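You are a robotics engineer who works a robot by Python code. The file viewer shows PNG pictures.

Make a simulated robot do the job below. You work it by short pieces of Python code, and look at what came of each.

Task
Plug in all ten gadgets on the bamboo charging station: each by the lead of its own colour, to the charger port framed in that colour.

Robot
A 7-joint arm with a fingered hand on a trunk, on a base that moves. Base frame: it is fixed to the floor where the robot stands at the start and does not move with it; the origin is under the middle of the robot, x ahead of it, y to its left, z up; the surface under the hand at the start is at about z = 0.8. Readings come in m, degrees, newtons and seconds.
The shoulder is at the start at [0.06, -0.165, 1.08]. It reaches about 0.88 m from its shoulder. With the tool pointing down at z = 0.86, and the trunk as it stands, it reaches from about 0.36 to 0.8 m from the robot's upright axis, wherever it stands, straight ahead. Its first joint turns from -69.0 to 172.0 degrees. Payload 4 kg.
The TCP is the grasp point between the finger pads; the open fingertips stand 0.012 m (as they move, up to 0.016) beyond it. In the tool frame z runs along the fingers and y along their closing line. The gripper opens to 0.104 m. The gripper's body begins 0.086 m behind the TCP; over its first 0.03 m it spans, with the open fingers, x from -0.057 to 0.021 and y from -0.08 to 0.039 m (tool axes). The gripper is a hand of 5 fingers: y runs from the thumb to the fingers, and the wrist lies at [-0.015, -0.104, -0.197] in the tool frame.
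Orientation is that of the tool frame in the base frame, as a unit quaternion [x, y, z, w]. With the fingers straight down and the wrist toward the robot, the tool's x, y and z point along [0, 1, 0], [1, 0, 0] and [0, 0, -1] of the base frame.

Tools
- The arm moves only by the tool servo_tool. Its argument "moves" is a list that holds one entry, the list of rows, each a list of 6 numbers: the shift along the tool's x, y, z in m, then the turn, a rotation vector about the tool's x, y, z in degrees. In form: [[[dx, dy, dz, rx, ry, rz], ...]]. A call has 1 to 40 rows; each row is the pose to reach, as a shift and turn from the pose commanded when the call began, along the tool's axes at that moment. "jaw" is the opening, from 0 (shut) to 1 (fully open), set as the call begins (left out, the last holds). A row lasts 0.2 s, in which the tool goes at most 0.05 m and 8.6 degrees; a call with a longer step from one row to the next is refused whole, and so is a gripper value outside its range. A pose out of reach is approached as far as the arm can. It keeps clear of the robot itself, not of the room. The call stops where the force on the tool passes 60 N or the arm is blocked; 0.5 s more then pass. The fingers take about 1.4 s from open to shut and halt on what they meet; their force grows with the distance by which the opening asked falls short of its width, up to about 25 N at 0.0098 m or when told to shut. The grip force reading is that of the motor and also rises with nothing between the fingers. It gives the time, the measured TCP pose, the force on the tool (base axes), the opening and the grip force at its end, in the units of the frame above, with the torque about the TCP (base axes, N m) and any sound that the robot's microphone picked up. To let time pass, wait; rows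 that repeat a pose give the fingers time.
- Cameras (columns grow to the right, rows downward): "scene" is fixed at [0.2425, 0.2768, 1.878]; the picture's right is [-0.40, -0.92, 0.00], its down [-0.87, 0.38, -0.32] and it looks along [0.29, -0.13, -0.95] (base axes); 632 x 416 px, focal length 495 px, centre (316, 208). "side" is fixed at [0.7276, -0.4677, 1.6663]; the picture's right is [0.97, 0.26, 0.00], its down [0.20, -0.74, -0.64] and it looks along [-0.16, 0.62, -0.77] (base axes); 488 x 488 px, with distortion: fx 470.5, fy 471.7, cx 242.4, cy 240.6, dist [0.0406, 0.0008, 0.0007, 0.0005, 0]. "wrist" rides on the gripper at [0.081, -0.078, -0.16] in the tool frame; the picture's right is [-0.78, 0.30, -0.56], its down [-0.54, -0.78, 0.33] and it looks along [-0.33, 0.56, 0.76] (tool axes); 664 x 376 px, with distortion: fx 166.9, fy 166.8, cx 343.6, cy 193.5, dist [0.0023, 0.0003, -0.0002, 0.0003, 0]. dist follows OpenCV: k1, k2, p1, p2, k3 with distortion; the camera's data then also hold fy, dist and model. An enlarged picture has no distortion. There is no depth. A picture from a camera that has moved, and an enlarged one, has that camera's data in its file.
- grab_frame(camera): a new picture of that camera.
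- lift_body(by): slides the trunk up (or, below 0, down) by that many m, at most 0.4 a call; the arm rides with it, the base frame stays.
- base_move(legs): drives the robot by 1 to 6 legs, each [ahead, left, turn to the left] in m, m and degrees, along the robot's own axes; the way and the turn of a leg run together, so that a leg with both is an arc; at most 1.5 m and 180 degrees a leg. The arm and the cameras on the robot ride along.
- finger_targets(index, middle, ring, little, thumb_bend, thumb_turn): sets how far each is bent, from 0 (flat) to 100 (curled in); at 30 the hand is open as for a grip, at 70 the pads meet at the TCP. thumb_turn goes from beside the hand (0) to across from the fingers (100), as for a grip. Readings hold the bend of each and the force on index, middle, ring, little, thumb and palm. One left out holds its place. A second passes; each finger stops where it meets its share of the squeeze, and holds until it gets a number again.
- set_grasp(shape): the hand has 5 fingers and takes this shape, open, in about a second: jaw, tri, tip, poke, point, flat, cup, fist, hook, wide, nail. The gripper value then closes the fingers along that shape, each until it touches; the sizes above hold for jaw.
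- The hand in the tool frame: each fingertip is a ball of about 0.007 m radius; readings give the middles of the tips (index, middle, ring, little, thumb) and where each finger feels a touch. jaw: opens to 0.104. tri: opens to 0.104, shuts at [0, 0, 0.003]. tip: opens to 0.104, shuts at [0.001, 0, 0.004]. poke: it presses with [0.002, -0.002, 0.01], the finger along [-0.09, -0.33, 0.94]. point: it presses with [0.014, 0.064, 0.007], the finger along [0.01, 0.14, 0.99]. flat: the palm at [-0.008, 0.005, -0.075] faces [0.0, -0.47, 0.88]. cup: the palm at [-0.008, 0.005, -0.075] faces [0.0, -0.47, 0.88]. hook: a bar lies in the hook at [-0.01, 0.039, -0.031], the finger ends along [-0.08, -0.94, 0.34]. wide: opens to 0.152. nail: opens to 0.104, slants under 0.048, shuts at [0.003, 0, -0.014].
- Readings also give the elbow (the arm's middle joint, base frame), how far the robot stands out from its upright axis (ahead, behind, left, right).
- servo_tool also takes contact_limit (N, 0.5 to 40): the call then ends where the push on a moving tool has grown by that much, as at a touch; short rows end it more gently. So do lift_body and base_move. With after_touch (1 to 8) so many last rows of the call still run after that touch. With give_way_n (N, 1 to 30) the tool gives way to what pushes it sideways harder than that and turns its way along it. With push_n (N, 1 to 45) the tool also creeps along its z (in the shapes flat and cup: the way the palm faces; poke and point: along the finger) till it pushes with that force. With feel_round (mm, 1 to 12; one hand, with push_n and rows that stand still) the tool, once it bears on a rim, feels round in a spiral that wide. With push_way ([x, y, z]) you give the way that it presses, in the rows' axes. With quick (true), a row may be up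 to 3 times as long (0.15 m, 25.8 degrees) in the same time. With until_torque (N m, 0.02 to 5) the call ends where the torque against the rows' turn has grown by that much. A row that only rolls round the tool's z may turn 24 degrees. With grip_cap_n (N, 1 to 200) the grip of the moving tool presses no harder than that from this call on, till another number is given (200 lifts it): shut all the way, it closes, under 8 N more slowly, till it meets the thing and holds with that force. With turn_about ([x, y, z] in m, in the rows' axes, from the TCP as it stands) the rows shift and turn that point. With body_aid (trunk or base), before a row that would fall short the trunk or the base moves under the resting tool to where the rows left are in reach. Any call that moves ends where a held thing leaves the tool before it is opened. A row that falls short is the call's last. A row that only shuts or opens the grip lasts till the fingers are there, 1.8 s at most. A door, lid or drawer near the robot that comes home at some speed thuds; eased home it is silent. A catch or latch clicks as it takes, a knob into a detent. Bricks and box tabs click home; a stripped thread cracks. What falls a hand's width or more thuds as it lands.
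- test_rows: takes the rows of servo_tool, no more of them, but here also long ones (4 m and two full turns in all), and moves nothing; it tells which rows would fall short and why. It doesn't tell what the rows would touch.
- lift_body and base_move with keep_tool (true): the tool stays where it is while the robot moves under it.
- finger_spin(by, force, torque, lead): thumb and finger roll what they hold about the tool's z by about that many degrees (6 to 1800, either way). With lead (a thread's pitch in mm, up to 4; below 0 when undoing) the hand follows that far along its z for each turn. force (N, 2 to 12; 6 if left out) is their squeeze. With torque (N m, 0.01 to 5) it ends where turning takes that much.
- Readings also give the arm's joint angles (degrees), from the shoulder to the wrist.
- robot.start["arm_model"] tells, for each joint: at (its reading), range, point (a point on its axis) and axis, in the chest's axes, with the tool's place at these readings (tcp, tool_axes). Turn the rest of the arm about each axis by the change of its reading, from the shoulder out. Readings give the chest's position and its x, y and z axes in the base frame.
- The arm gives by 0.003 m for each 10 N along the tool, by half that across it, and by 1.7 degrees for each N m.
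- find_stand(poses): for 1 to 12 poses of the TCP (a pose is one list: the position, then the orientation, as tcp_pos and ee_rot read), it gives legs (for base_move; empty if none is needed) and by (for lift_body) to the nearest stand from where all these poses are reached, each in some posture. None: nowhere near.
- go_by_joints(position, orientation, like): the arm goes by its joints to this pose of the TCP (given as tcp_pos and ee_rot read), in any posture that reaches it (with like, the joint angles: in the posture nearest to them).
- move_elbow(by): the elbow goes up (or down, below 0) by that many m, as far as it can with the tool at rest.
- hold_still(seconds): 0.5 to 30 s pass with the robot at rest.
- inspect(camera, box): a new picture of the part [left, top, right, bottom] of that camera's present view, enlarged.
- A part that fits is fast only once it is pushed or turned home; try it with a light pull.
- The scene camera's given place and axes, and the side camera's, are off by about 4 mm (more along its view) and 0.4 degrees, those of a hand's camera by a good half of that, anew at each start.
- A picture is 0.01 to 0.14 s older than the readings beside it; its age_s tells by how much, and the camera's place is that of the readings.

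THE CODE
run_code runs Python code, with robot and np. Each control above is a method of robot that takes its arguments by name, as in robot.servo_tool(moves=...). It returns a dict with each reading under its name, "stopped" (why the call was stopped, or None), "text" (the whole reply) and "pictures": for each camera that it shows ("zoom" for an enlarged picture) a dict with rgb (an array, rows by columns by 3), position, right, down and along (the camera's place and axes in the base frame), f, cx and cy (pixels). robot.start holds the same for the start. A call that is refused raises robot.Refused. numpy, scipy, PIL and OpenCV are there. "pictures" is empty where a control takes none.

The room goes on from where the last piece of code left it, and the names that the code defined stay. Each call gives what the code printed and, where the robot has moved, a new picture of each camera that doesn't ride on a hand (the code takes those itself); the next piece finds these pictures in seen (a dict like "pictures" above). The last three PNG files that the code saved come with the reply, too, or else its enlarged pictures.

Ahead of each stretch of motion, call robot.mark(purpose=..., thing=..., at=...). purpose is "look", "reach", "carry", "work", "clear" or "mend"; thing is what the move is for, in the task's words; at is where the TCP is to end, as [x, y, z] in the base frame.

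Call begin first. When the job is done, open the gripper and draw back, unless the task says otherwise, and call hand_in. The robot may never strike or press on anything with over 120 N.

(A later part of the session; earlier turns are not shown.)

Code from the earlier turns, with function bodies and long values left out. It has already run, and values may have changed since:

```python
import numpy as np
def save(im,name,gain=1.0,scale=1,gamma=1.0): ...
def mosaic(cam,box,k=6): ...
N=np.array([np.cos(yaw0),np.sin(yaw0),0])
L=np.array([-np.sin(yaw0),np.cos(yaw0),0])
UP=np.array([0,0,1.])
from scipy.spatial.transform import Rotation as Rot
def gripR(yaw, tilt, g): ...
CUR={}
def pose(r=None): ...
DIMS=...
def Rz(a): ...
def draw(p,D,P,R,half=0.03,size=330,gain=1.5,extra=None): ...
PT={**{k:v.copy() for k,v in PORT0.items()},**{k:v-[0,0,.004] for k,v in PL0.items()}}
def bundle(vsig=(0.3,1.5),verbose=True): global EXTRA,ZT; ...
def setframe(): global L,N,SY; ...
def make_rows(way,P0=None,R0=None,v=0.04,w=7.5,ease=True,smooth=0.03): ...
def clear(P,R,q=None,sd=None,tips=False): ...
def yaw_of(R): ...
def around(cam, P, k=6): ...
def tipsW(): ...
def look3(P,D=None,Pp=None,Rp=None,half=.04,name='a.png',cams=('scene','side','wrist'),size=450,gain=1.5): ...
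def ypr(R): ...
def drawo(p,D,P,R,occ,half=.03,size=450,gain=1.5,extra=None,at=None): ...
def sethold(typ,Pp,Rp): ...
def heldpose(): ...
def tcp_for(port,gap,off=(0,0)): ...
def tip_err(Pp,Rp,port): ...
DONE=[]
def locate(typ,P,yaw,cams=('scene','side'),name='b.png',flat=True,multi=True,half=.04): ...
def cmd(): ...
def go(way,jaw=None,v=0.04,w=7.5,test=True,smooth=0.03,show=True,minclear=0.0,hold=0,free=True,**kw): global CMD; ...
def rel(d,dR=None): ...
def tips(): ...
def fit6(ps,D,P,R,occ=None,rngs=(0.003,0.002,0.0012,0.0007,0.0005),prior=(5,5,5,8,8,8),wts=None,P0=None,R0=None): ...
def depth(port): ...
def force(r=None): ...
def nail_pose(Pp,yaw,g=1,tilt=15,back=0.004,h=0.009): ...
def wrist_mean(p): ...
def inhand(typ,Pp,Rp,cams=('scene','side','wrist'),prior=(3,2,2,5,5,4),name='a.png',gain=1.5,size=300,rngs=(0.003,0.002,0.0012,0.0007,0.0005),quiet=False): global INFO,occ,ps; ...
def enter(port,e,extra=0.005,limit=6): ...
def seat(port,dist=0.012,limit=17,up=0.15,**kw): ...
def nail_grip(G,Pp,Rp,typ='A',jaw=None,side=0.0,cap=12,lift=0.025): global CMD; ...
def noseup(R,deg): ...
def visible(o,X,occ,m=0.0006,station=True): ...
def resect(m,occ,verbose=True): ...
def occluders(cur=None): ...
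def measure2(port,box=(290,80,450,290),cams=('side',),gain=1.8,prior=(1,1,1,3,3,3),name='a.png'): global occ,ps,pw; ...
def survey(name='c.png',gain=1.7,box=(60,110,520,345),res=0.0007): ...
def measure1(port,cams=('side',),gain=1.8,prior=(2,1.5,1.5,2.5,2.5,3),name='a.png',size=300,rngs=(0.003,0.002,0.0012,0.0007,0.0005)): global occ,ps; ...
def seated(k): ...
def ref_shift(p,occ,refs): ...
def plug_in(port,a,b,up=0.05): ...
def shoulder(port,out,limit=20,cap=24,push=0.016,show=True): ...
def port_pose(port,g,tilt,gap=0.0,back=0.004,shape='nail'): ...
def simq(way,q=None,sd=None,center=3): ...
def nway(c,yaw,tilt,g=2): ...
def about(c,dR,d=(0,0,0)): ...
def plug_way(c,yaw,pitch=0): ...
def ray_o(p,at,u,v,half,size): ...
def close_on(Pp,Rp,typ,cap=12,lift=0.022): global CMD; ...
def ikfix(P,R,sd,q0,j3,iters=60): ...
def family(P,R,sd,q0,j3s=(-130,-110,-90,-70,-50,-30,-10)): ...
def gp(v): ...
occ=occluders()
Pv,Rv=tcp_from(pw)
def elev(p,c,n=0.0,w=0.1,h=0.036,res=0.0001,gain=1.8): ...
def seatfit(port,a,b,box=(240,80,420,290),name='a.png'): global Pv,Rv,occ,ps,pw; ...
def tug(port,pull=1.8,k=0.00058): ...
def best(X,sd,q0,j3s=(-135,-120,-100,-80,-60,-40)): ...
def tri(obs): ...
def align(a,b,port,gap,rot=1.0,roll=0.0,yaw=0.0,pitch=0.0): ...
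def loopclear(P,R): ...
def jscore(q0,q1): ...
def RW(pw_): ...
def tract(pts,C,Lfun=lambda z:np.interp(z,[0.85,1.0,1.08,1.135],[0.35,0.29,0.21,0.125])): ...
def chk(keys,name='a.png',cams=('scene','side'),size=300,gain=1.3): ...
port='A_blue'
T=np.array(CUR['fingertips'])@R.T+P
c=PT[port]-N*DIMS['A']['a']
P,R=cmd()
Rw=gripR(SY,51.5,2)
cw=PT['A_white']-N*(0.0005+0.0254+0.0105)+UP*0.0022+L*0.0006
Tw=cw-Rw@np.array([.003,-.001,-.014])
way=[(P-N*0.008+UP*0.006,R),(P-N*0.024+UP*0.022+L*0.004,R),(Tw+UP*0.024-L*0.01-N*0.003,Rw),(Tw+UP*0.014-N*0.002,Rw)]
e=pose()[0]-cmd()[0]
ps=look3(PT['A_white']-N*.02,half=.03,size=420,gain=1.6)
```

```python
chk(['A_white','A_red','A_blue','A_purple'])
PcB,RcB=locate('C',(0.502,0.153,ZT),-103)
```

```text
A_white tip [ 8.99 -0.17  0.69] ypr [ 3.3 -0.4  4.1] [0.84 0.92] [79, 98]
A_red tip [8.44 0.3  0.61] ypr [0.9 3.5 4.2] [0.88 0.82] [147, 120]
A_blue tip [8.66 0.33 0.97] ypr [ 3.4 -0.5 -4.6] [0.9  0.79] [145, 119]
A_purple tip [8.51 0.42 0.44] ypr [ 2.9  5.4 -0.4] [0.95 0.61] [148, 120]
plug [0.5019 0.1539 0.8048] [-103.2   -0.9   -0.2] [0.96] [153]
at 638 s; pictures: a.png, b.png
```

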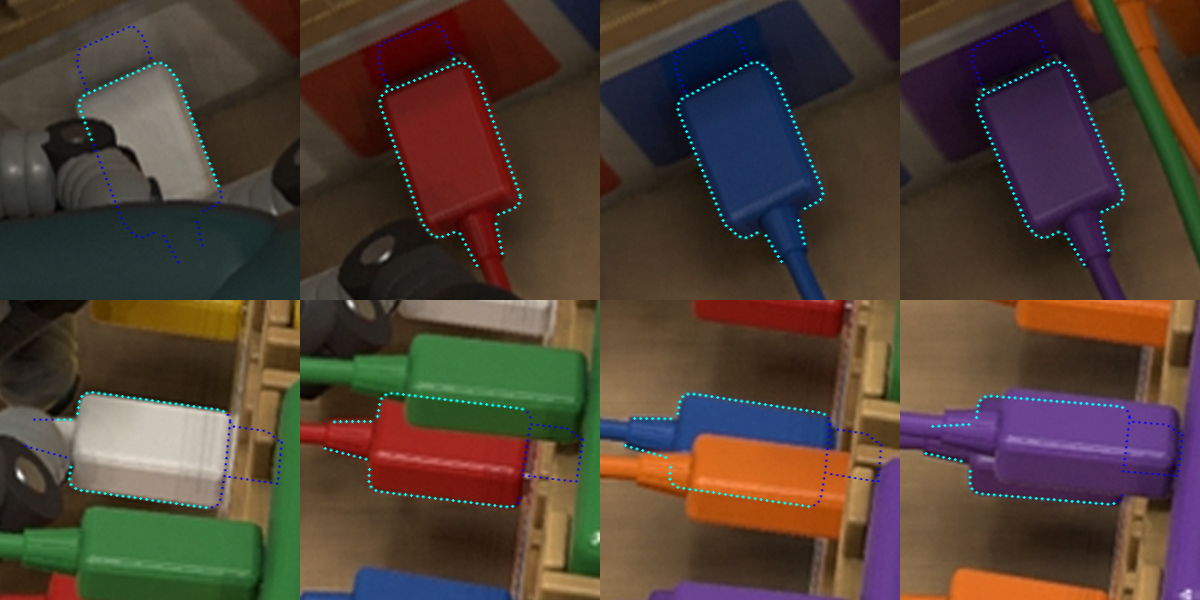

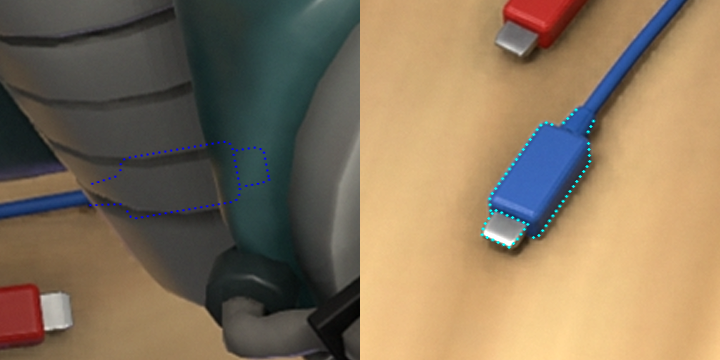

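```python
G=nail_pose(PcB,yaw_of(RcB),2,51.5,0.0075)
P,R=cmd()
wayB=[(P-N*0.012+UP*0.004,R),(P-N*0.03+UP*0.03,R),(P-N*0.085+UP*0.085-L*0.02,Rz(-12)@R),nway((.52,.36,.955),-55,51.5,2),nway((.497,.215,0.92),-95,51.5,2),(G[0]+UP*0.045,G[1]),(G[0]+UP*0.014,G[1])]
q=simq(wayB)
t=go(wayB,v=0.04,test='only',minclear=-0.01)
carry=[nway((.50,.16,.83),-103,51.5),nway((.475,.21,.89),-85,51.5),nway((.475,.32,.93),-52,51.5),nway((.51,.45,.95),-20,51.5),nway((.58,.525,.92),-2,51.5),nway((.635,.536,.887),2,51.5),nway((.668,.537,.885),2.3,51.5)]
q2=simq(carry,q)
rows,PP,RR=make_rows(wayB,P,R,v=0.04,w=7.5,smooth=0.03)
print([round(loopclear(p,r_),3) for p,r_ in zip(PP,RR)])
```

```text
5 [0.57 0.44 0.92] [ 28.  36. -70.  98. -22. -78.  34.] 0.0
   11 [0.51 0.29 0.93] [  11.   31.  -52.  104.  -27. -115.   45.] 0.0
   17 [0.5  0.15 0.83] [  -7.   17.  -16.   85.  -39. -103.   53.] 0.0
   18 [0.5  0.15 0.82] [  -7.   15.  -16.   83.  -40. -101.   53.] 0.0
  worst (0.021, 'table', 'thb1', 18)
(0.02079036268008095, 'table', 'thb1') 19 every row is in reach

   5 [0.48 0.27 0.91] [-13.  16. -29. 108. -53. -92.  28.] 0.0
   11 [0.53 0.45 0.94] [  2.  21. -39. 105. -36. -64.   5.] 0.0
   17 [0.68 0.54 0.88] [ 26.  24. -45.  66. -15. -24.  -3.] 0.0
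  worst (0.024, 'wall', 'ipip', 17)
[np.float64(-0.011), np.float64(0.017), np.float64(0.044), np.float64(0.063), np.float64(0.056), np.float64(0.042), np.float64(0.036), np.float64(0.044), np.float64(0.06), np.float64(0.063), np.float64(0.059), np.float64(0.054), np.float64(0.049), np.float64(0.046), np.float64(0.038), np.float64(0.019), np.float64(-0.009), np.float64(-0.02), np.float64(-0.032)]
at 638 s; pictures: scene, side
```

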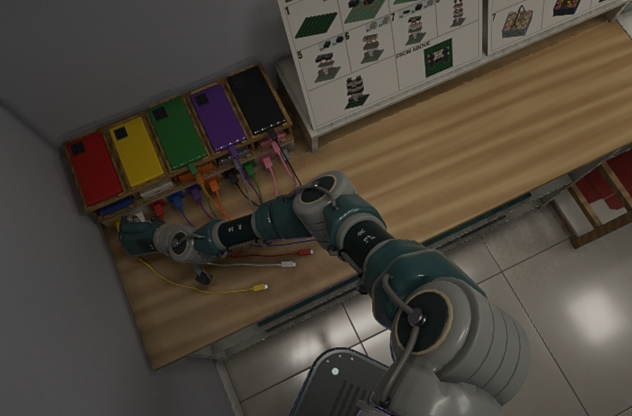

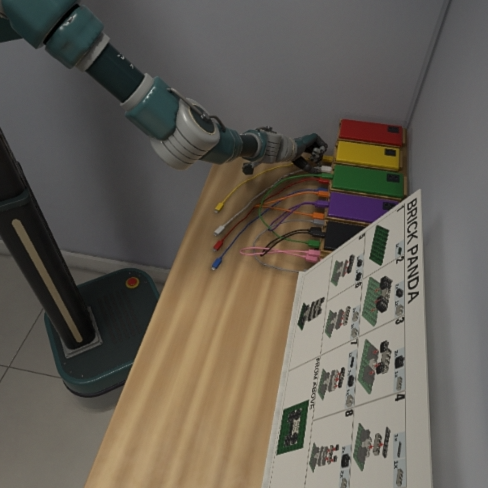

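```python
robot.mark(purpose='reach',thing='blue lead, gadget plug',at=[float(v) for v in G[0]])
r=go(wayB[:-1],v=0.035,jaw=0.185,minclear=-0.004,smooth=0.02); tips()
Pc2,Rc2=locate('C',PcB,yaw_of(RcB),cams=('scene','side','wrist'),multi=False)
print(np.round((Pc2-PcB)*1e3,1), np.round((pose()[0]-G[0])*1e3,1))
m=survey()
```

```text
t 642.0 stop None tcp [0.4995, 0.1489, 0.846] F [0.1, 0.3, -0.4] w 0.0188 gf 0.0 ff [0.0, 0.0, 0.0, 0.0, 0.0, 0.0] q [  -9.   13.  -11.   90.  -45. -103.   47.]
   tips [0.0025, 0.0173, -0.0118] [0.0033, -0.0176, -0.0148] touch None
plug [0.502  0.1539 0.8052] [-103.5   -1.8    1.5] [0.53 0.97 0.22] [135, 154, 104]
[ 0.1 -0.   0.5] [-1.1  0.3 44.5]
at 642 s; pictures: scene, side, b.png, c.png
```

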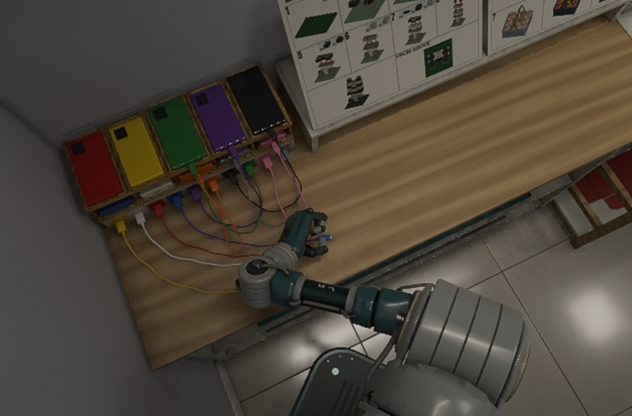

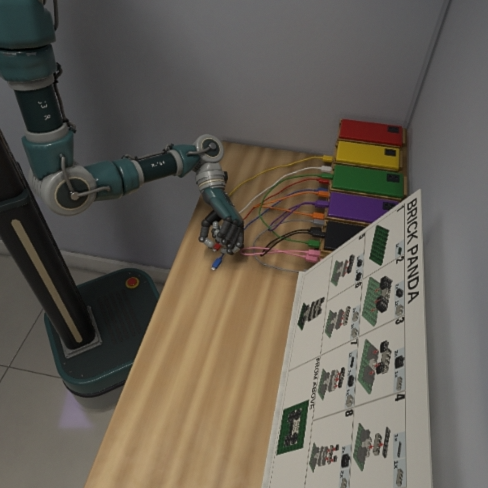

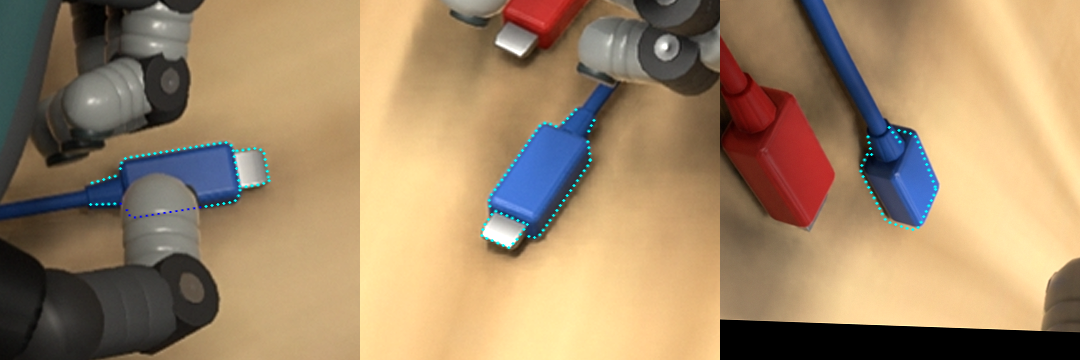

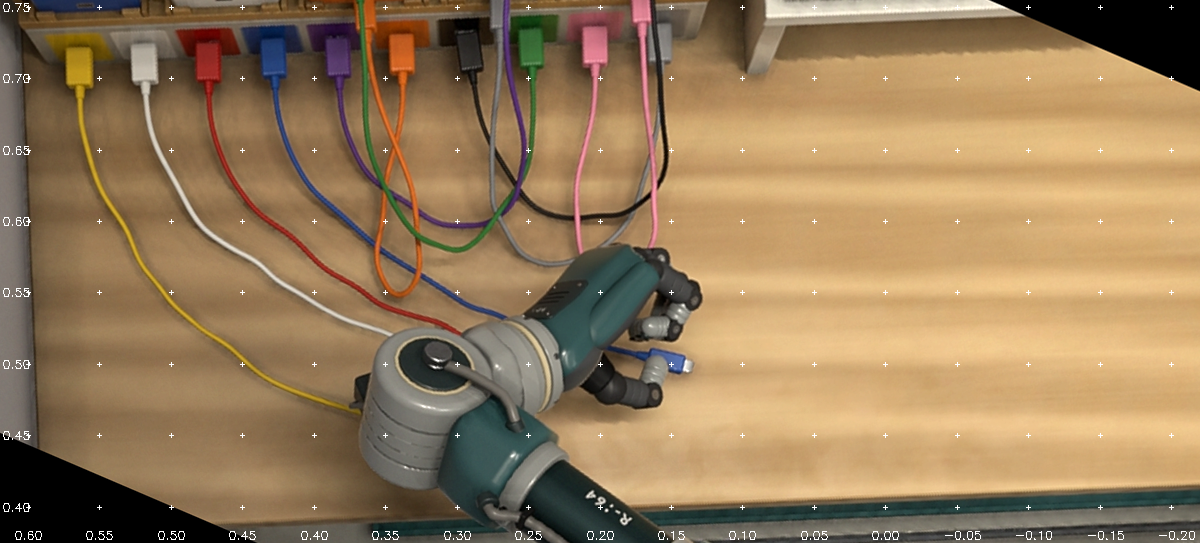

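```python
r=go([(G[0]+UP*0.014,G[1])],v=0.012,minclear=-0.004); tips()
nail_grip(G,PcB,Rz(yaw_of(RcB)),'C',cap=12,lift=0.025)
a,b=inhand('C',*heldpose())
```

```text
t 643.2 stop None tcp [0.5012, 0.1496, 0.8169] F [-0.2, -0.1, -0.8] w 0.0188 gf 0.1 ff [0.0, 0.0, 0.0, 0.0, 0.0, 0.1] q [ -7.  12. -11.  82. -45. -99.  51.]
   tips [0.0025, 0.0173, -0.0118] [0.0033, -0.0176, -0.0148] touch None
t 645.1 stop stopped in row 7: the force on the tool changed by as much as was asked; the commanded pose now lies on the row's line, as far along as the tool got tcp [0.5015, 0.1486, 0.8006] F [-1.3, 0.9, 1.2] w 0.0198 gf 0.2 ff [0.1, 0.1, 0.0, 0.0, 1.3, 0.1] q [ -7.  11. -11.  79. -45. -97.  52.]
   off [ 0.9  0.  -0.9]
   z -1.9 [-0.5, 0.9, 2.8] [0.0, 0.0, 0.1, 0.0, 3.4, 0.0]
t 647.1 stop None tcp [0.5008, 0.1476, 0.8022] F [0.5, -1.3, 3.6] w 0.009 gf 11.7 ff [12.2, 0.1, 0.0, 0.0, 10.4, 0.1] q [ -7.  11. -11.  79. -45. -97.  53.]
   tips [0.0028, 0.0109, -0.0143] [0.0018, -0.0128, -0.0149] touch [[0.0022, 0.0057, -0.0102], [0.0004, -0.0075, -0.0105]]
t 649.1 stop None tcp [0.5016, 0.1485, 0.826] F [0.6, 0.7, 0.5] w 0.0072 gf 5.5 ff [5.6, 0.0, 0.0, 0.1, 5.6, 0.0] q [  -8.   12.  -10.   85.  -45. -100.   49.]
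   tips [0.0028, 0.0095, -0.0133] [0.0018, -0.0128, -0.0149] touch [[0.0023, 0.0047, -0.0126], [0.0008, -0.0082, -0.0131]]
held [0.5013 0.1547 0.8283] [-105.9    0.2   -1.7] good [0.93 0.94 0.78] [107, 106, 37] sd [0.06 0.09 0.13 1.6  0.55 0.28] sh [-0.11 -0.24  0.42] moved [ 0.5 -0.8 -0.7]
at 649 s; pictures: scene, side, a.png
```

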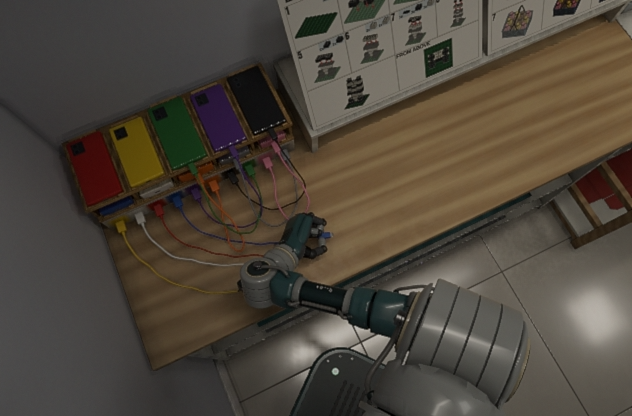

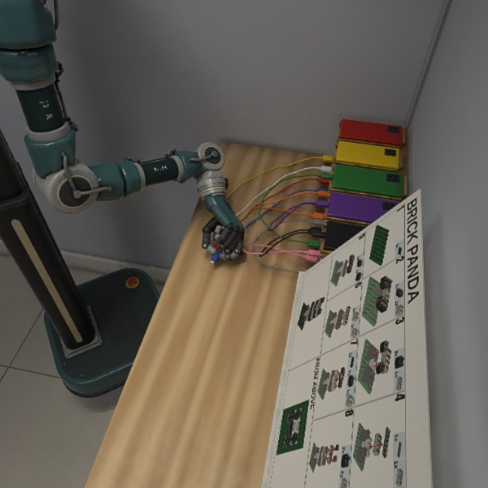

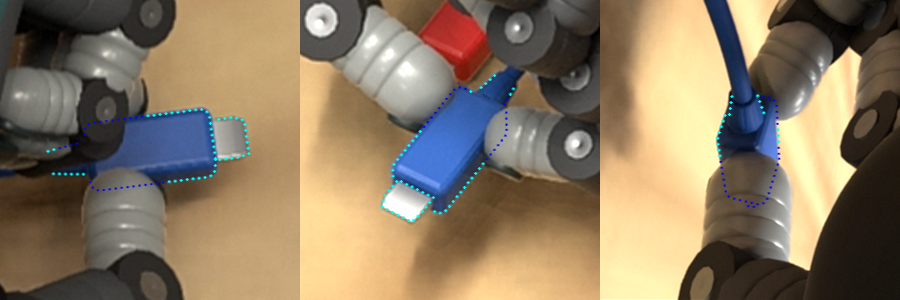

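```python
sethold('C',a,b); port='C_blue'
robot.mark(purpose='carry',thing='blue lead, gadget plug',at=[float(v) for v in tcp_for(port,0.018)[0]])
way1=[plug_way((.475,.21,.885),-87),plug_way((.465,.32,.92),-55),plug_way((.50,.44,.94),-22)]
way2=[plug_way((.58,.52,.92),-2),plug_way((.635,.535,.885),2),tcp_for(port,0.018)]
t=go(way1+way2,v=0.03,test='only')
r=go(way1,v=0.026,jaw=0.0,grip_cap_n=22); tips()
m=survey()
```

```text
(0.023487561268014177, 'wall', 'ipip') 21 every row is in reach

t 652.5 stop None tcp [0.5058, 0.4421, 0.9368] F [0.1, 0.1, 0.3] w 0.0068 gf 9.3 ff [9.3, 0.0, 0.1, 0.0, 9.4, 0.1] q [  1.  24. -44. 108. -40. -67.  12.]
   tips [0.0028, 0.0095, -0.0133] [0.0018, -0.0128, -0.0149] touch [[0.0021, 0.0046, -0.0123], [0.0012, -0.0084, -0.0131]]
at 653 s; pictures: scene, side, c.png
```

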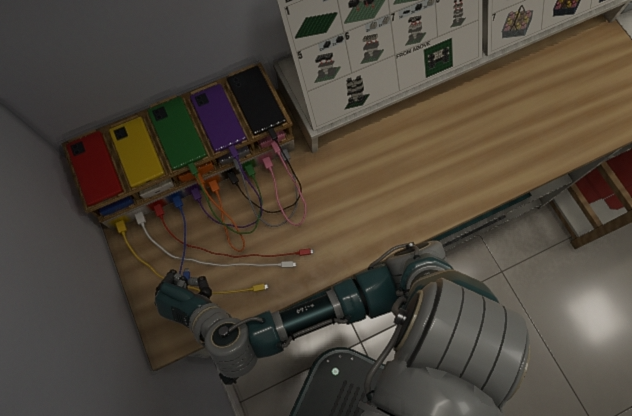

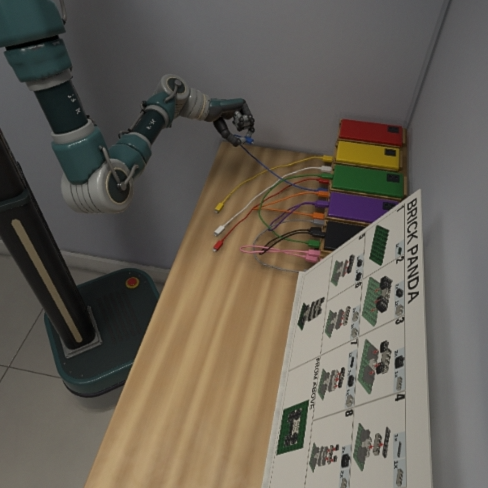

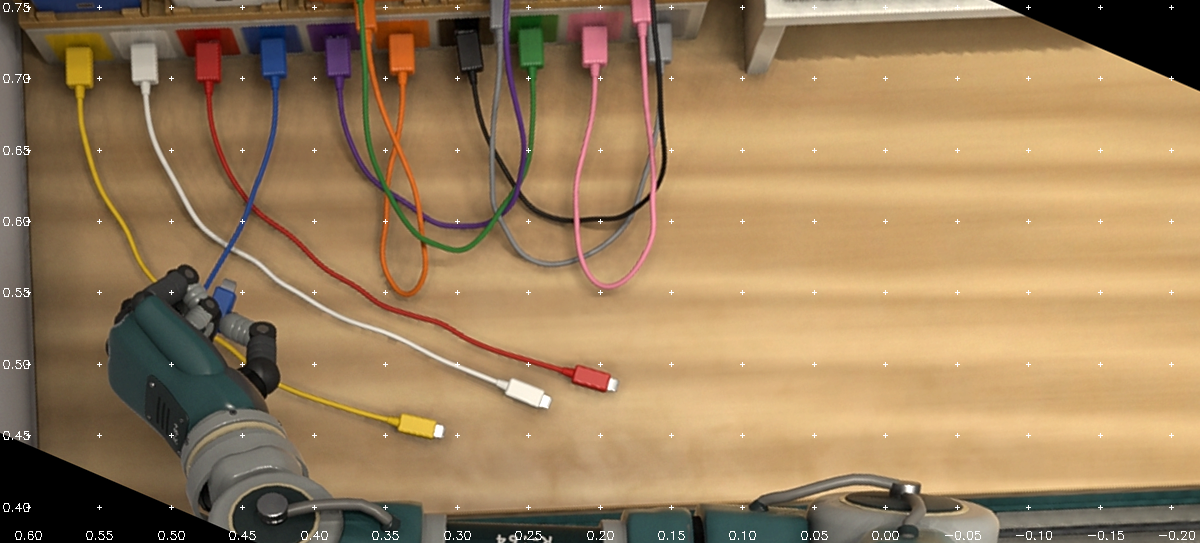

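```python
r=go(way2,v=0.022); tips()
save(mosaic('wrist',[240,60,460,374],3)['rgb'],'b.png') if False else None
a,b=measure2(port,box=(265,90,430,374))
```

```text
t 655.3 stop None tcp [0.6826, 0.5391, 0.8765] F [0.2, 0.2, -0.2] w 0.0064 gf 9.5 ff [10.2, 0.0, 0.0, 0.0, 10.3, 0.0] q [ 28.  27. -49.  66. -17. -20.   3.]
   tips [0.0028, 0.0095, -0.0133] [0.0018, -0.0128, -0.0149] touch [[0.0022, 0.005, -0.0122], [0.001, -0.0081, -0.0128]]
resect [-1.09  1.03 -0.32  2.12  1.8  -0.32] edges 137 good 0.96 ports 2
read [-18.13  -1.    -2.32] pred [-17.01   0.51  -2.08] fit [-16.84   1.41  -0.88] [ 4.6  0.4 -3.4] [0.81 0.75] [36, 105]
at 655 s; pictures: scene, side, a.png
```

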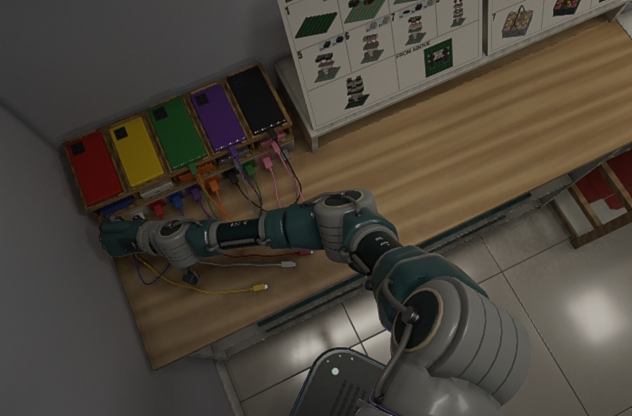

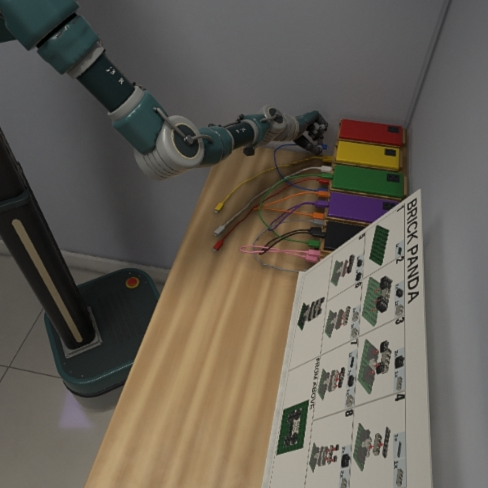

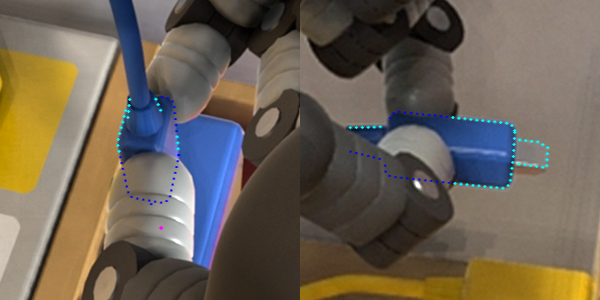

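```python
robot.mark(purpose='work',thing='blue lead, gadget plug into the blue gadget',at=[float(v) for v in tcp_for(port,-0.007)[0]])
r=go([align(a,b,port,0.004,rot=0.9,roll=0,yaw=1.5,pitch=-0.7)],v=0.005,test=False,minclear=-0.004,hold=1); tips()
a,b=measure2(port,box=(265,90,430,374))
save(np.hstack([drawo(p,DIMS['C'],a,b,occ,half=.018,size=500,gain=2.2,at=PT[port]-N*.008,extra=[PT[port]]) for p in ps]),'b.png')
```

```text
t 656.8 stop None tcp [0.6961, 0.5399, 0.8781] F [0.2, 0.6, 0.6] w 0.0064 gf 9.9 ff [10.2, 0.0, 0.0, 0.0, 10.2, 0.0] q [ 28.  26. -47.  63. -18. -15.   4.]
   tips [0.0028, 0.0095, -0.0133] [0.0018, -0.0128, -0.0149] touch [[0.0017, 0.0051, -0.0119], [0.0005, -0.0081, -0.0134]]
resect [ 0.11  0.86  1.21  2.79  2.41 -0.43] edges 135 good 0.93 ports 2
read [-4.4  -0.19  0.14] pred [-3.51  0.32 -0.29] fit [-3.29  0.47 -0.16] [ 3.8  0.2 -2.1] [0.74 0.82] [35, 92]
at 657 s; pictures: scene, side, a.png, b.png
```

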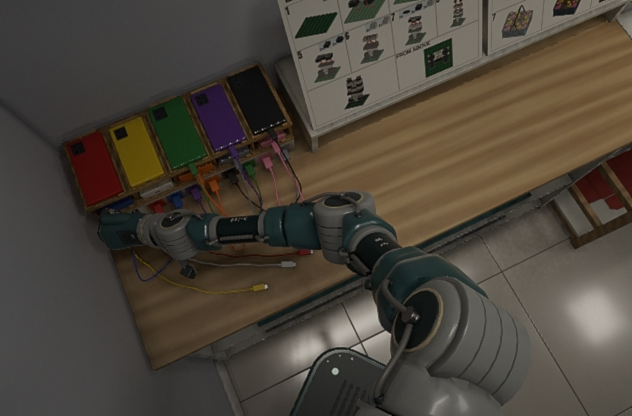

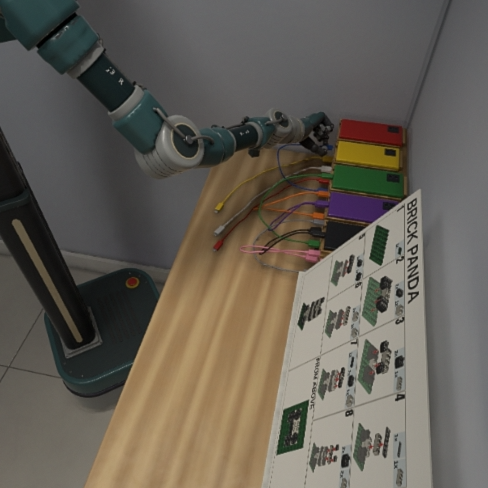

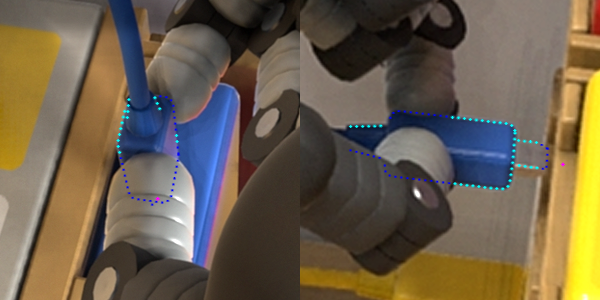

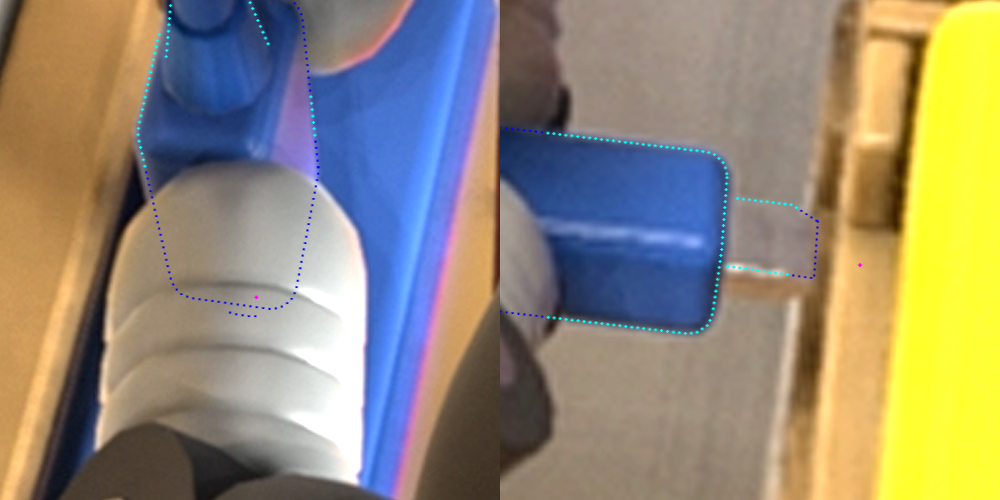

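```python
d=enter(port,[-3.3,0.35,-0.15],extra=0.0048,limit=6); tips()
a,b=seatfit(port,*heldpose(),box=(265,90,430,374))
```

```text
t 658.5 stop None tcp [0.7033, 0.5391, 0.8775] F [-4.1, -1.4, 2.0] w 0.0071 gf 21.7 ff [17.5, 0.0, 0.1, 0.0, 18.1, 0.0] q [ 29.  26. -47.  61. -17. -14.   4.]
   depth [ 2.99 -1.14 -0.32] F [-4.2 -1.2  2. ]
   tips [0.0046, 0.0097, -0.0142] [0.0018, -0.0128, -0.0149] touch [[0.0006, 0.0049, -0.0112], [0.0008, -0.0081, -0.0105]]
resect [-0.93  1.49  0.34  1.9   1.82 -0.38] edges 128 good 0.87 ports 2
[ 2.32 -0.87  0.77] [-0.3  2.  -3.7] [0.8 0.9] [41, 59]
[[ -8.3   9.1   4.8]
 [ -5.1 -13.3   3.8]]
at 659 s; pictures: scene, side, a.png
```

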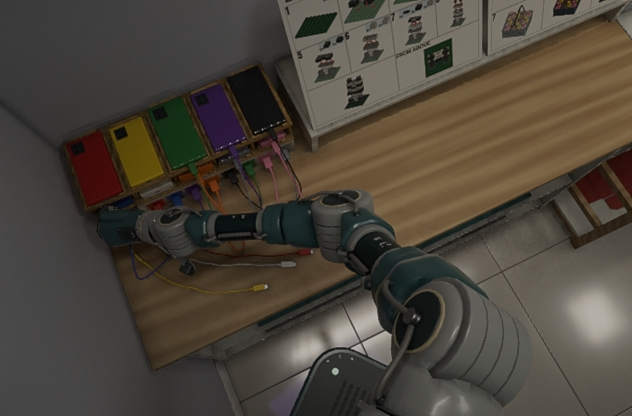

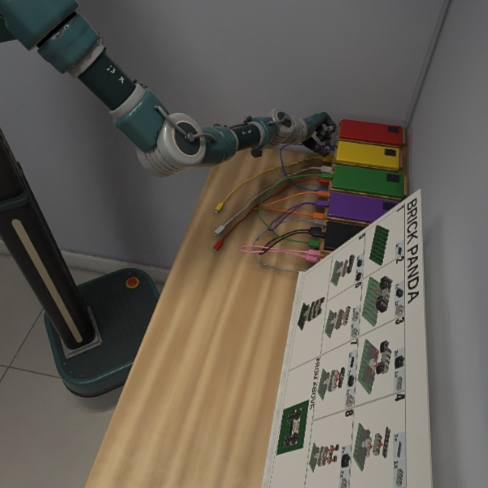

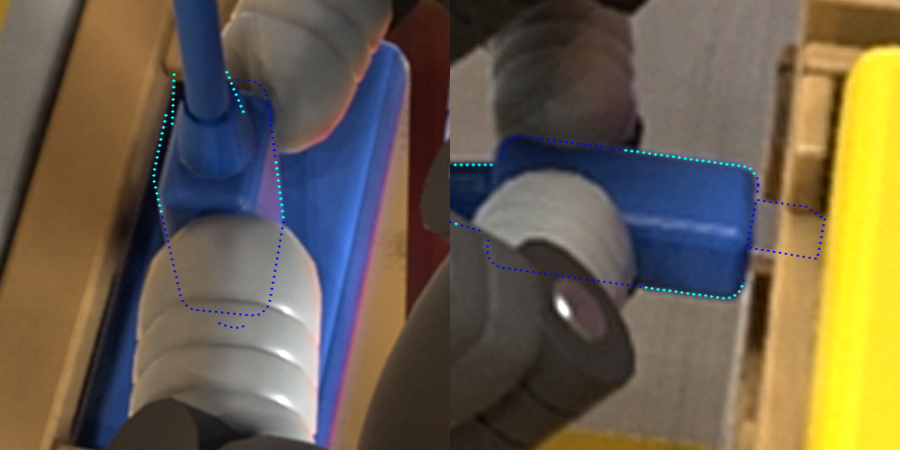

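```python
tip=a+b[:,0]*(DIMS['C']['a']+DIMS['C']['sl'])
dR=Rot.from_rotvec(np.radians(UP*3.0+L*2.2+N*1.5)).as_matrix()
w1=about(tip,dR,N*0.003+UP*0.0005); w2=(w1[0]+N*0.007+UP*0.0005,w1[1])
r=go([w1,w2],v=0.0015,w=1.0,smooth=0,contact_limit=12,test=False,minclear=-0.012,free=False); print(depth(port),force()); tips()
```

```text
t 660.9 stop None tcp [0.7064, 0.5397, 0.8798] F [-12.6, -3.2, 1.6] w 0.0074 gf 21.8 ff [23.1, 0.1, 0.0, 0.0, 24.6, 0.1] q [ 32.  29. -53.  59. -10.  -9.   5.]
[6.28 0.09 1.39] [-12.7  -2.7   1.6]
   tips [0.0046, 0.0097, -0.0142] [0.0028, -0.0129, -0.0166] touch [[0.0012, 0.0047, -0.0109], [0.0006, -0.0077, -0.0091]]
at 661 s; pictures: scene, side
```

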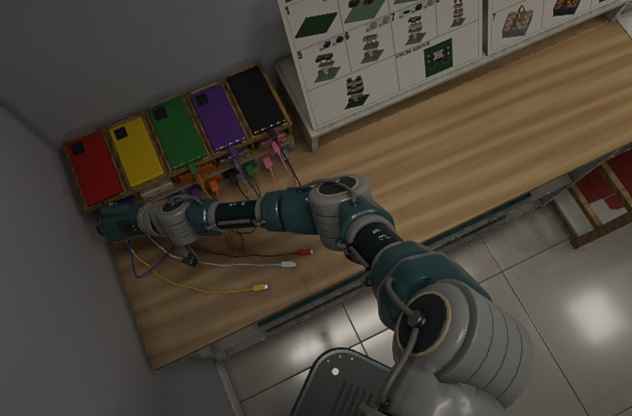

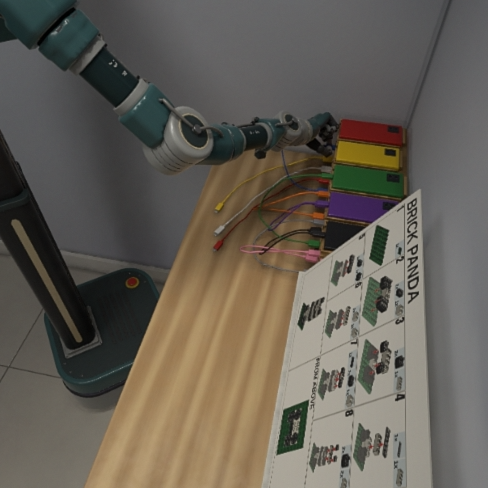

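```python
a,b=seatfit(port,a+N*0.002,b,box=(265,90,430,374))
```

```text
resect [-0.33  0.61 -0.39  3.55  2.87  1.13] edges 124 good 0.86 ports 2
[ 4.35 -1.88  2.32] [-5.5  3.5 -4. ] [0.34 0.86] [44, 37]
[[ -7.    6.7   6.7]
 [ -2.4 -15.6   5. ]]
at 661 s; pictures: a.png
```

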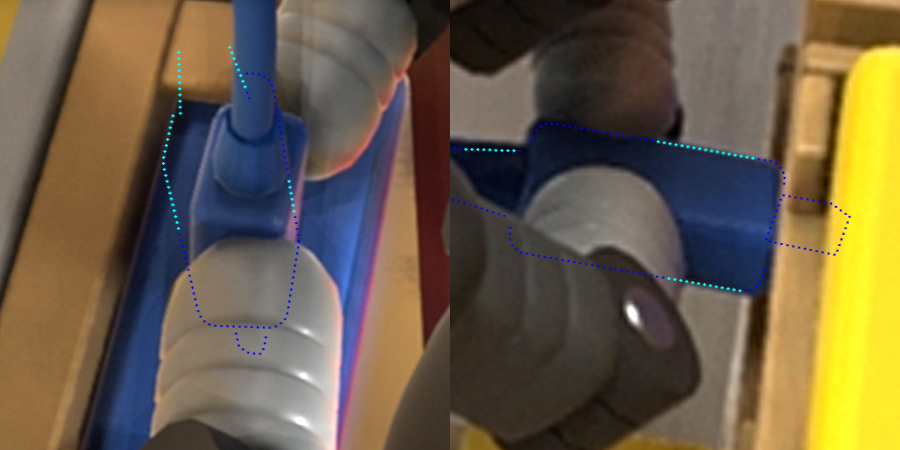

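```python
D=DIMS['C']; res=[]
for yw in (-1,2.3,5):
    for pt in (-3,0,3):
        for dz in (0,0.001):
            Rp_=Rz(yw)@Rot.from_euler('y',-pt,degrees=True).as_matrix()
            c=PT[port]+N*0.0045+UP*dz-Rp_[:,0]*(D['a']+D['sl'])
            a_,b_,info=fit6(ps,D,c,Rp_,occ,rngs=(0.0012,0.0007,0.0005),prior=(2,1,1,4,4,4))
            res.append((float(info['good'].mean()),tip_err(a_,b_,port),ypr(b_),info['good'],a_,b_))
res.sort(key=lambda t:-t[0])
for t in res[:6]: print(round(t[0],2),t[1],t[2],t[3])
a,b=res[0][4:]
print(np.round((np.array(CUR['fingertips'])[[0,4]]@Rv.T+Pv-a)@b*1e3,1))
save(np.hstack([drawo(p,D,a,b,occ,half=.022,size=450,gain=1.8,at=PT[port]-N*.012) for p in ps]),'a.png')
```

```text
0.79 [ 5.33 -1.06  1.16] [ 3.1 -5.  -2. ] [0.68 0.9 ]
0.66 [ 5.06 -0.63  0.99] [-3.9  1.  -3. ] [0.39 0.92]
0.64 [ 4.58 -0.95  1.31] [-4.1  1.4 -3.1] [0.36 0.92]
0.64 [ 4.64 -0.63  1.07] [-3.4  0.8 -2.8] [0.38 0.89]
0.62 [ 3.56 -1.2   1.57] [-0.6 -1.4 -3.3] [0.32 0.92]
0.57 [ 3.13 -0.84  1.03] [-0.9 -2.7 -4.1] [0.31 0.84]
[[ -7.4  10.1   3.7]
 [ -6.2 -12.6   3.2]]
at 661 s; pictures: a.png
```

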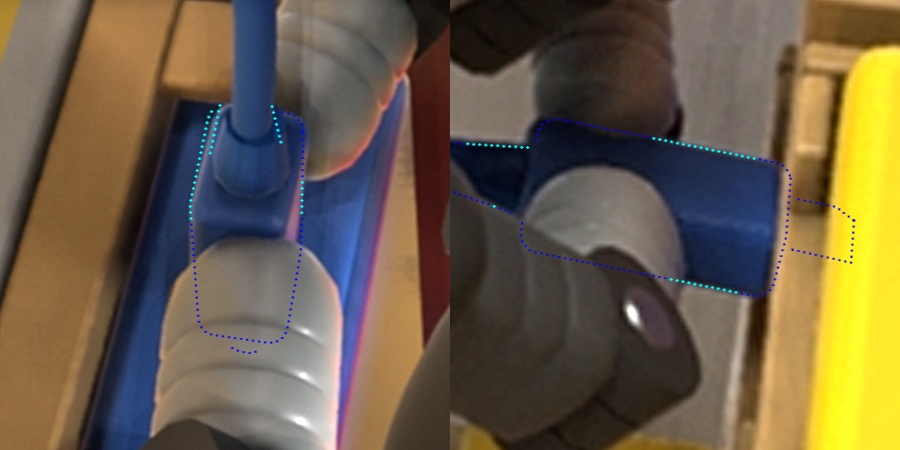

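```python
tip=a+b[:,0]*(D['a']+D['sl'])
dR=Rot.from_rotvec(np.radians(-L*2.0)).as_matrix()
w1=about(tip,dR,N*0.0005-UP*0.0006); w2=(w1[0]+N*0.0035,w1[1])
r=go([w1,w2],v=0.0012,w=1.0,smooth=0,contact_limit=5,test=False,minclear=-0.012,free=False,jaw=0.0,grip_cap_n=200); print(depth(port),force()); tips()
```

```text
t 662.5 stop None tcp [0.7102, 0.5407, 0.8801] F [-13.8, -3.2, 2.5] w 0.0075 gf 25.3 ff [25.4, 0.0, 0.0, 0.1, 27.1, 0.0] q [ 31.  28. -50.  58. -14.  -9.   4.]
  HEARD snap
[10.03  0.84  2.12] [-13.9  -2.6   2.5]
   tips [0.0046, 0.0097, -0.0142] [0.0028, -0.0129, -0.0166] touch [[0.0016, 0.0063, -0.0111], [0.0013, -0.0086, -0.0104]]
at 663 s; pictures: scene, side
```

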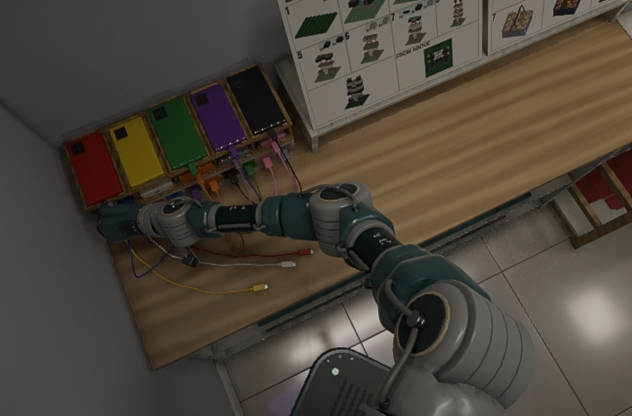

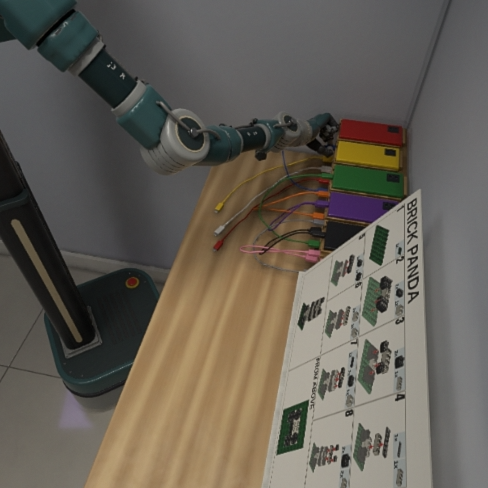

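```python
def tug2(port,pull=1.8):
    if port not in DONE: DONE.append(port)
    F=force(); P1=pose()[0]
    r=go([rel(-N*(-F[0]+0.5)*0.00062)],v=0.003,hold=1,test=False,minclear=-0.015,free=False); F2=force(); print('   eased',F2,np.round(Rz(SY).T@(pose()[0]-P1)*1e3,1))
    if r.get('heard'): return r.get('heard')
    if F2[0]<1.2:
        r=go([rel(-N*(pull-F2[0])*0.00065+(L*F2[1]+UP*F2[2])*.0004)],v=0.002,hold=1,test=False,minclear=-0.015,free=False); print('   pull',force(),np.round(Rz(SY).T@(pose()[0]-P1)*1e3,1))
    return r.get('heard')
print(tug2(port)); tips()
PcR,RcR=locate('C',(0.490,0.206,ZT),-102)
```

```text
t 663.8 stop None tcp [0.7084, 0.5392, 0.8786] F [-2.9, 0.0, 0.7] w 0.0065 gf 25.1 ff [22.2, 0.0, 0.1, 0.0, 22.4, 0.1] q [ 30.  28. -49.  60. -14. -10.   3.]
   eased [-2.9  0.1  0.7] [-1.9 -1.4 -1.5]
t 665.8 stop None tcp [0.7073, 0.5394, 0.8783] F [2.5, 0.4, -0.3] w 0.0064 gf 16.6 ff [11.1, 0.1, 0.1, 0.1, 11.8, 0.0] q [ 30.  28. -49.  61. -14. -10.   3.]
   pull [ 2.5  0.3 -0.3] [-3.  -1.2 -1.8]
None
   tips [0.0039, 0.0103, -0.0128] [0.0005, -0.0126, -0.0148] touch [[0.0029, 0.0052, -0.012], [0.0, -0.0074, -0.0123]]
plug [0.4896 0.2063 0.8045] [-106.3   -0.8    0. ] [0.76 0.97] [87, 150]
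at 666 s; pictures: scene, side, b.png
```

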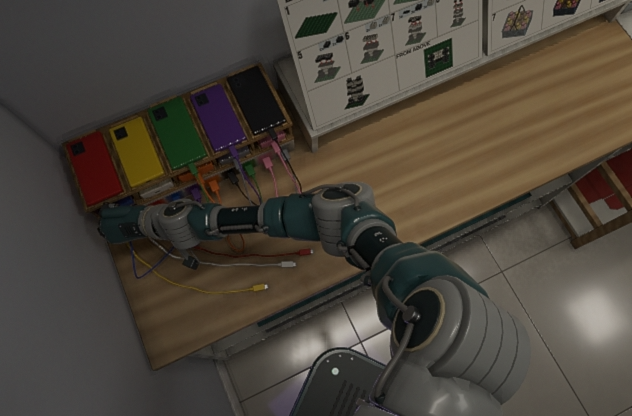

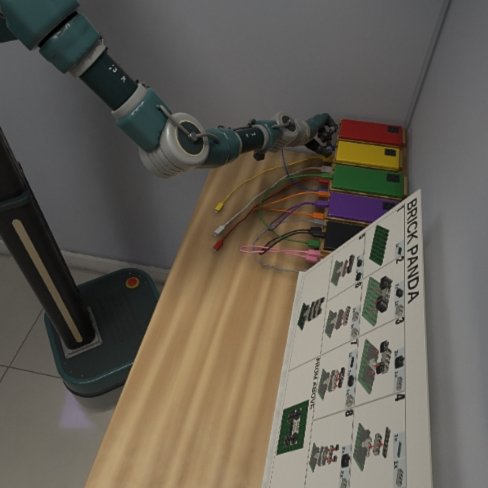

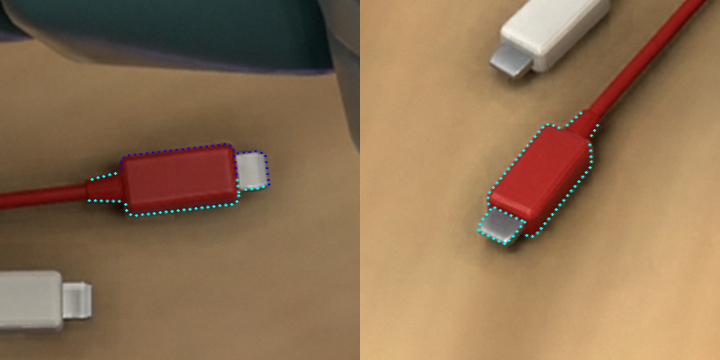

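```python
G=nail_pose(PcR,yaw_of(RcR),2,35,0.0078)
P,R=cmd()
wayB=[(P-N*0.008+UP*0.008,R),(P-N*0.03+UP*0.035,R),(P-N*0.085+UP*0.075-L*0.03,Rz(-15)@R),nway((.51,.39,.96),-58,45,2),nway((.487,.26,0.92),-98,37,2),(G[0]+UP*0.045,G[1]),(G[0]+UP*0.014,G[1])]
q=simq(wayB)
t=go(wayB,v=0.04,test='only',minclear=-0.01)
carry=[nway((.49,.21,.83),-106,35),nway((.47,.26,.89),-87,35),nway((.465,.36,.95),-54,35),nway((.50,.46,.98),-22,35),nway((.58,.525,.975),-2,35),nway((.635,.536,.948),2,35),nway((.668,.537,.946),2.3,35),nway((.695,.538,.946),2.3,35)]
q2=simq(carry,q)
print(clear(*carry[-1])[:3])
rows,PP,RR=make_rows(wayB,P,R,v=0.04,w=7.5,smooth=0.03)
print([float(round(loopclear(p,r_),3)) for p,r_ in zip(PP,RR)])
```

```text
5 [0.59 0.46 0.95] [ 10.  23. -38. 100. -31. -64.  12.] 0.0
   11 [0.51 0.35 0.94] [ -1.   8. -26. 105. -48. -95.  25.] 0.0
   17 [0.49 0.21 0.85] [-11.   0.  -2.  97. -49. -93.  47.] 0.0
   19 [0.49 0.2  0.81] [-10.  -0.  -1.  90. -49. -88.  52.] 0.0
  worst (0.016, 'station', 'lit1', 0)
(0.01508338373886245, 'station', 'lit1') 20 every row is in reach

   5 [0.47 0.31 0.92] [-15.   4. -18. 113. -48. -83.  25.] 0.0
   11 [0.51 0.45 0.97] [ -1.  14. -26. 114. -20. -70.  -5.] 0.0
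   17 [0.69 0.54 0.93] [ 30.  26. -33.  72.  28. -39. -39.] 0.0
   18 [0.71 0.54 0.93] [ 31.  26. -34.  70.  31. -38. -41.] 0.0
  worst (0.009, 'station', 'thb1', 18)
[(0.008863918293897757, 'station', 'thb1'), (0.024015774826229998, 'wall', 'ipip'), (0.14508879428526678, 'table', 'thb1')]
[0.047, 0.073, 0.091, 0.088, 0.084, 0.075, 0.069, 0.067, 0.071, 0.071, 0.069, 0.065, 0.06, 0.055, 0.052, 0.045, 0.031, 0.001, -0.021, -0.033]
at 666 s; pictures: scene, side
```

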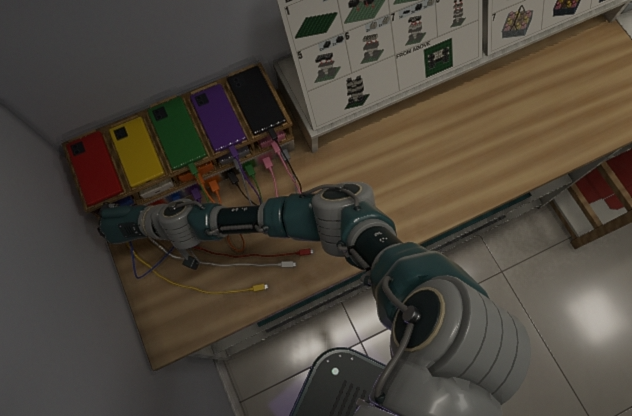

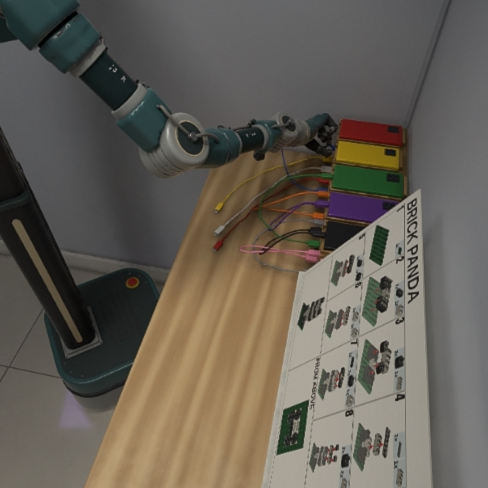

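```python
robot.mark(purpose='clear',thing='blue lead, gadget plug',at=[float(v) for v in wayB[1][0]])
r=go([(P+N*0.001,R)],jaw=0.185,hold=2,test=False,minclear=-0.015,free=False); tips()
robot.mark(purpose='reach',thing='red lead, gadget plug',at=[float(v) for v in G[0]])
r=go(wayB[:-1],v=0.035,minclear=-0.004,smooth=0.02); tips()
Pc2,Rc2=locate('C',PcR,yaw_of(RcR),cams=('scene','side','wrist'),multi=False)
print(np.round((Pc2-PcR)*1e3,1), np.round((pose()[0]-G[0])*1e3,1))
chk(['C_blue','A_blue','C_orange','C_green'])
m=survey()
```

```text
t 667.7 stop None tcp [0.7077, 0.5393, 0.8785] F [0.1, 0.2, -0.7] w 0.02 gf 0.0 ff [0.1, 0.0, 0.1, 0.0, 0.1, 0.0] q [ 30.  28. -49.  60. -14. -10.   3.]
   tips [0.0033, 0.0172, -0.014] [0.0017, -0.0174, -0.0145] touch None
t 672.3 stop None tcp [0.4887, 0.2022, 0.844] F [0.1, -0.3, 0.8] w 0.02 gf 0.0 ff [0.1, 0.0, 0.0, 0.0, 0.0, 0.0] q [-10.  10. -10.  97. -40. -99.  55.]
   tips [0.0033, 0.0172, -0.014] [0.0017, -0.0174, -0.0145] touch None
plug [0.4896 0.2062 0.8046] [-106.1   -0.4    0.2] [0.94 0.92 0.88] [122, 150, 137]
[-0.1 -0.   0. ] [-0.2 -1.7 45.9]
C_blue tip [ 5.74 -0.26  0.12] ypr [ 5.  -3.  -5.7] [0.95 1.  ] [106, 104]
A_blue tip [8.57 0.37 0.88] ypr [ 3.  -0.1 -4.5] [0.8  0.79] [146, 118]
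C_orange tip [ 5.58 -0.34 -0.14] ypr [ 5.5 -0.9 -1.3] [0.54 0.72] [109, 104]
C_green tip [ 6.1  -0.54  0.09] ypr [ 5.2  0.6 -1.8] [0.93 1.  ] [109, 113]
at 672 s; pictures: scene, side, b.png, a.png, c.png
```

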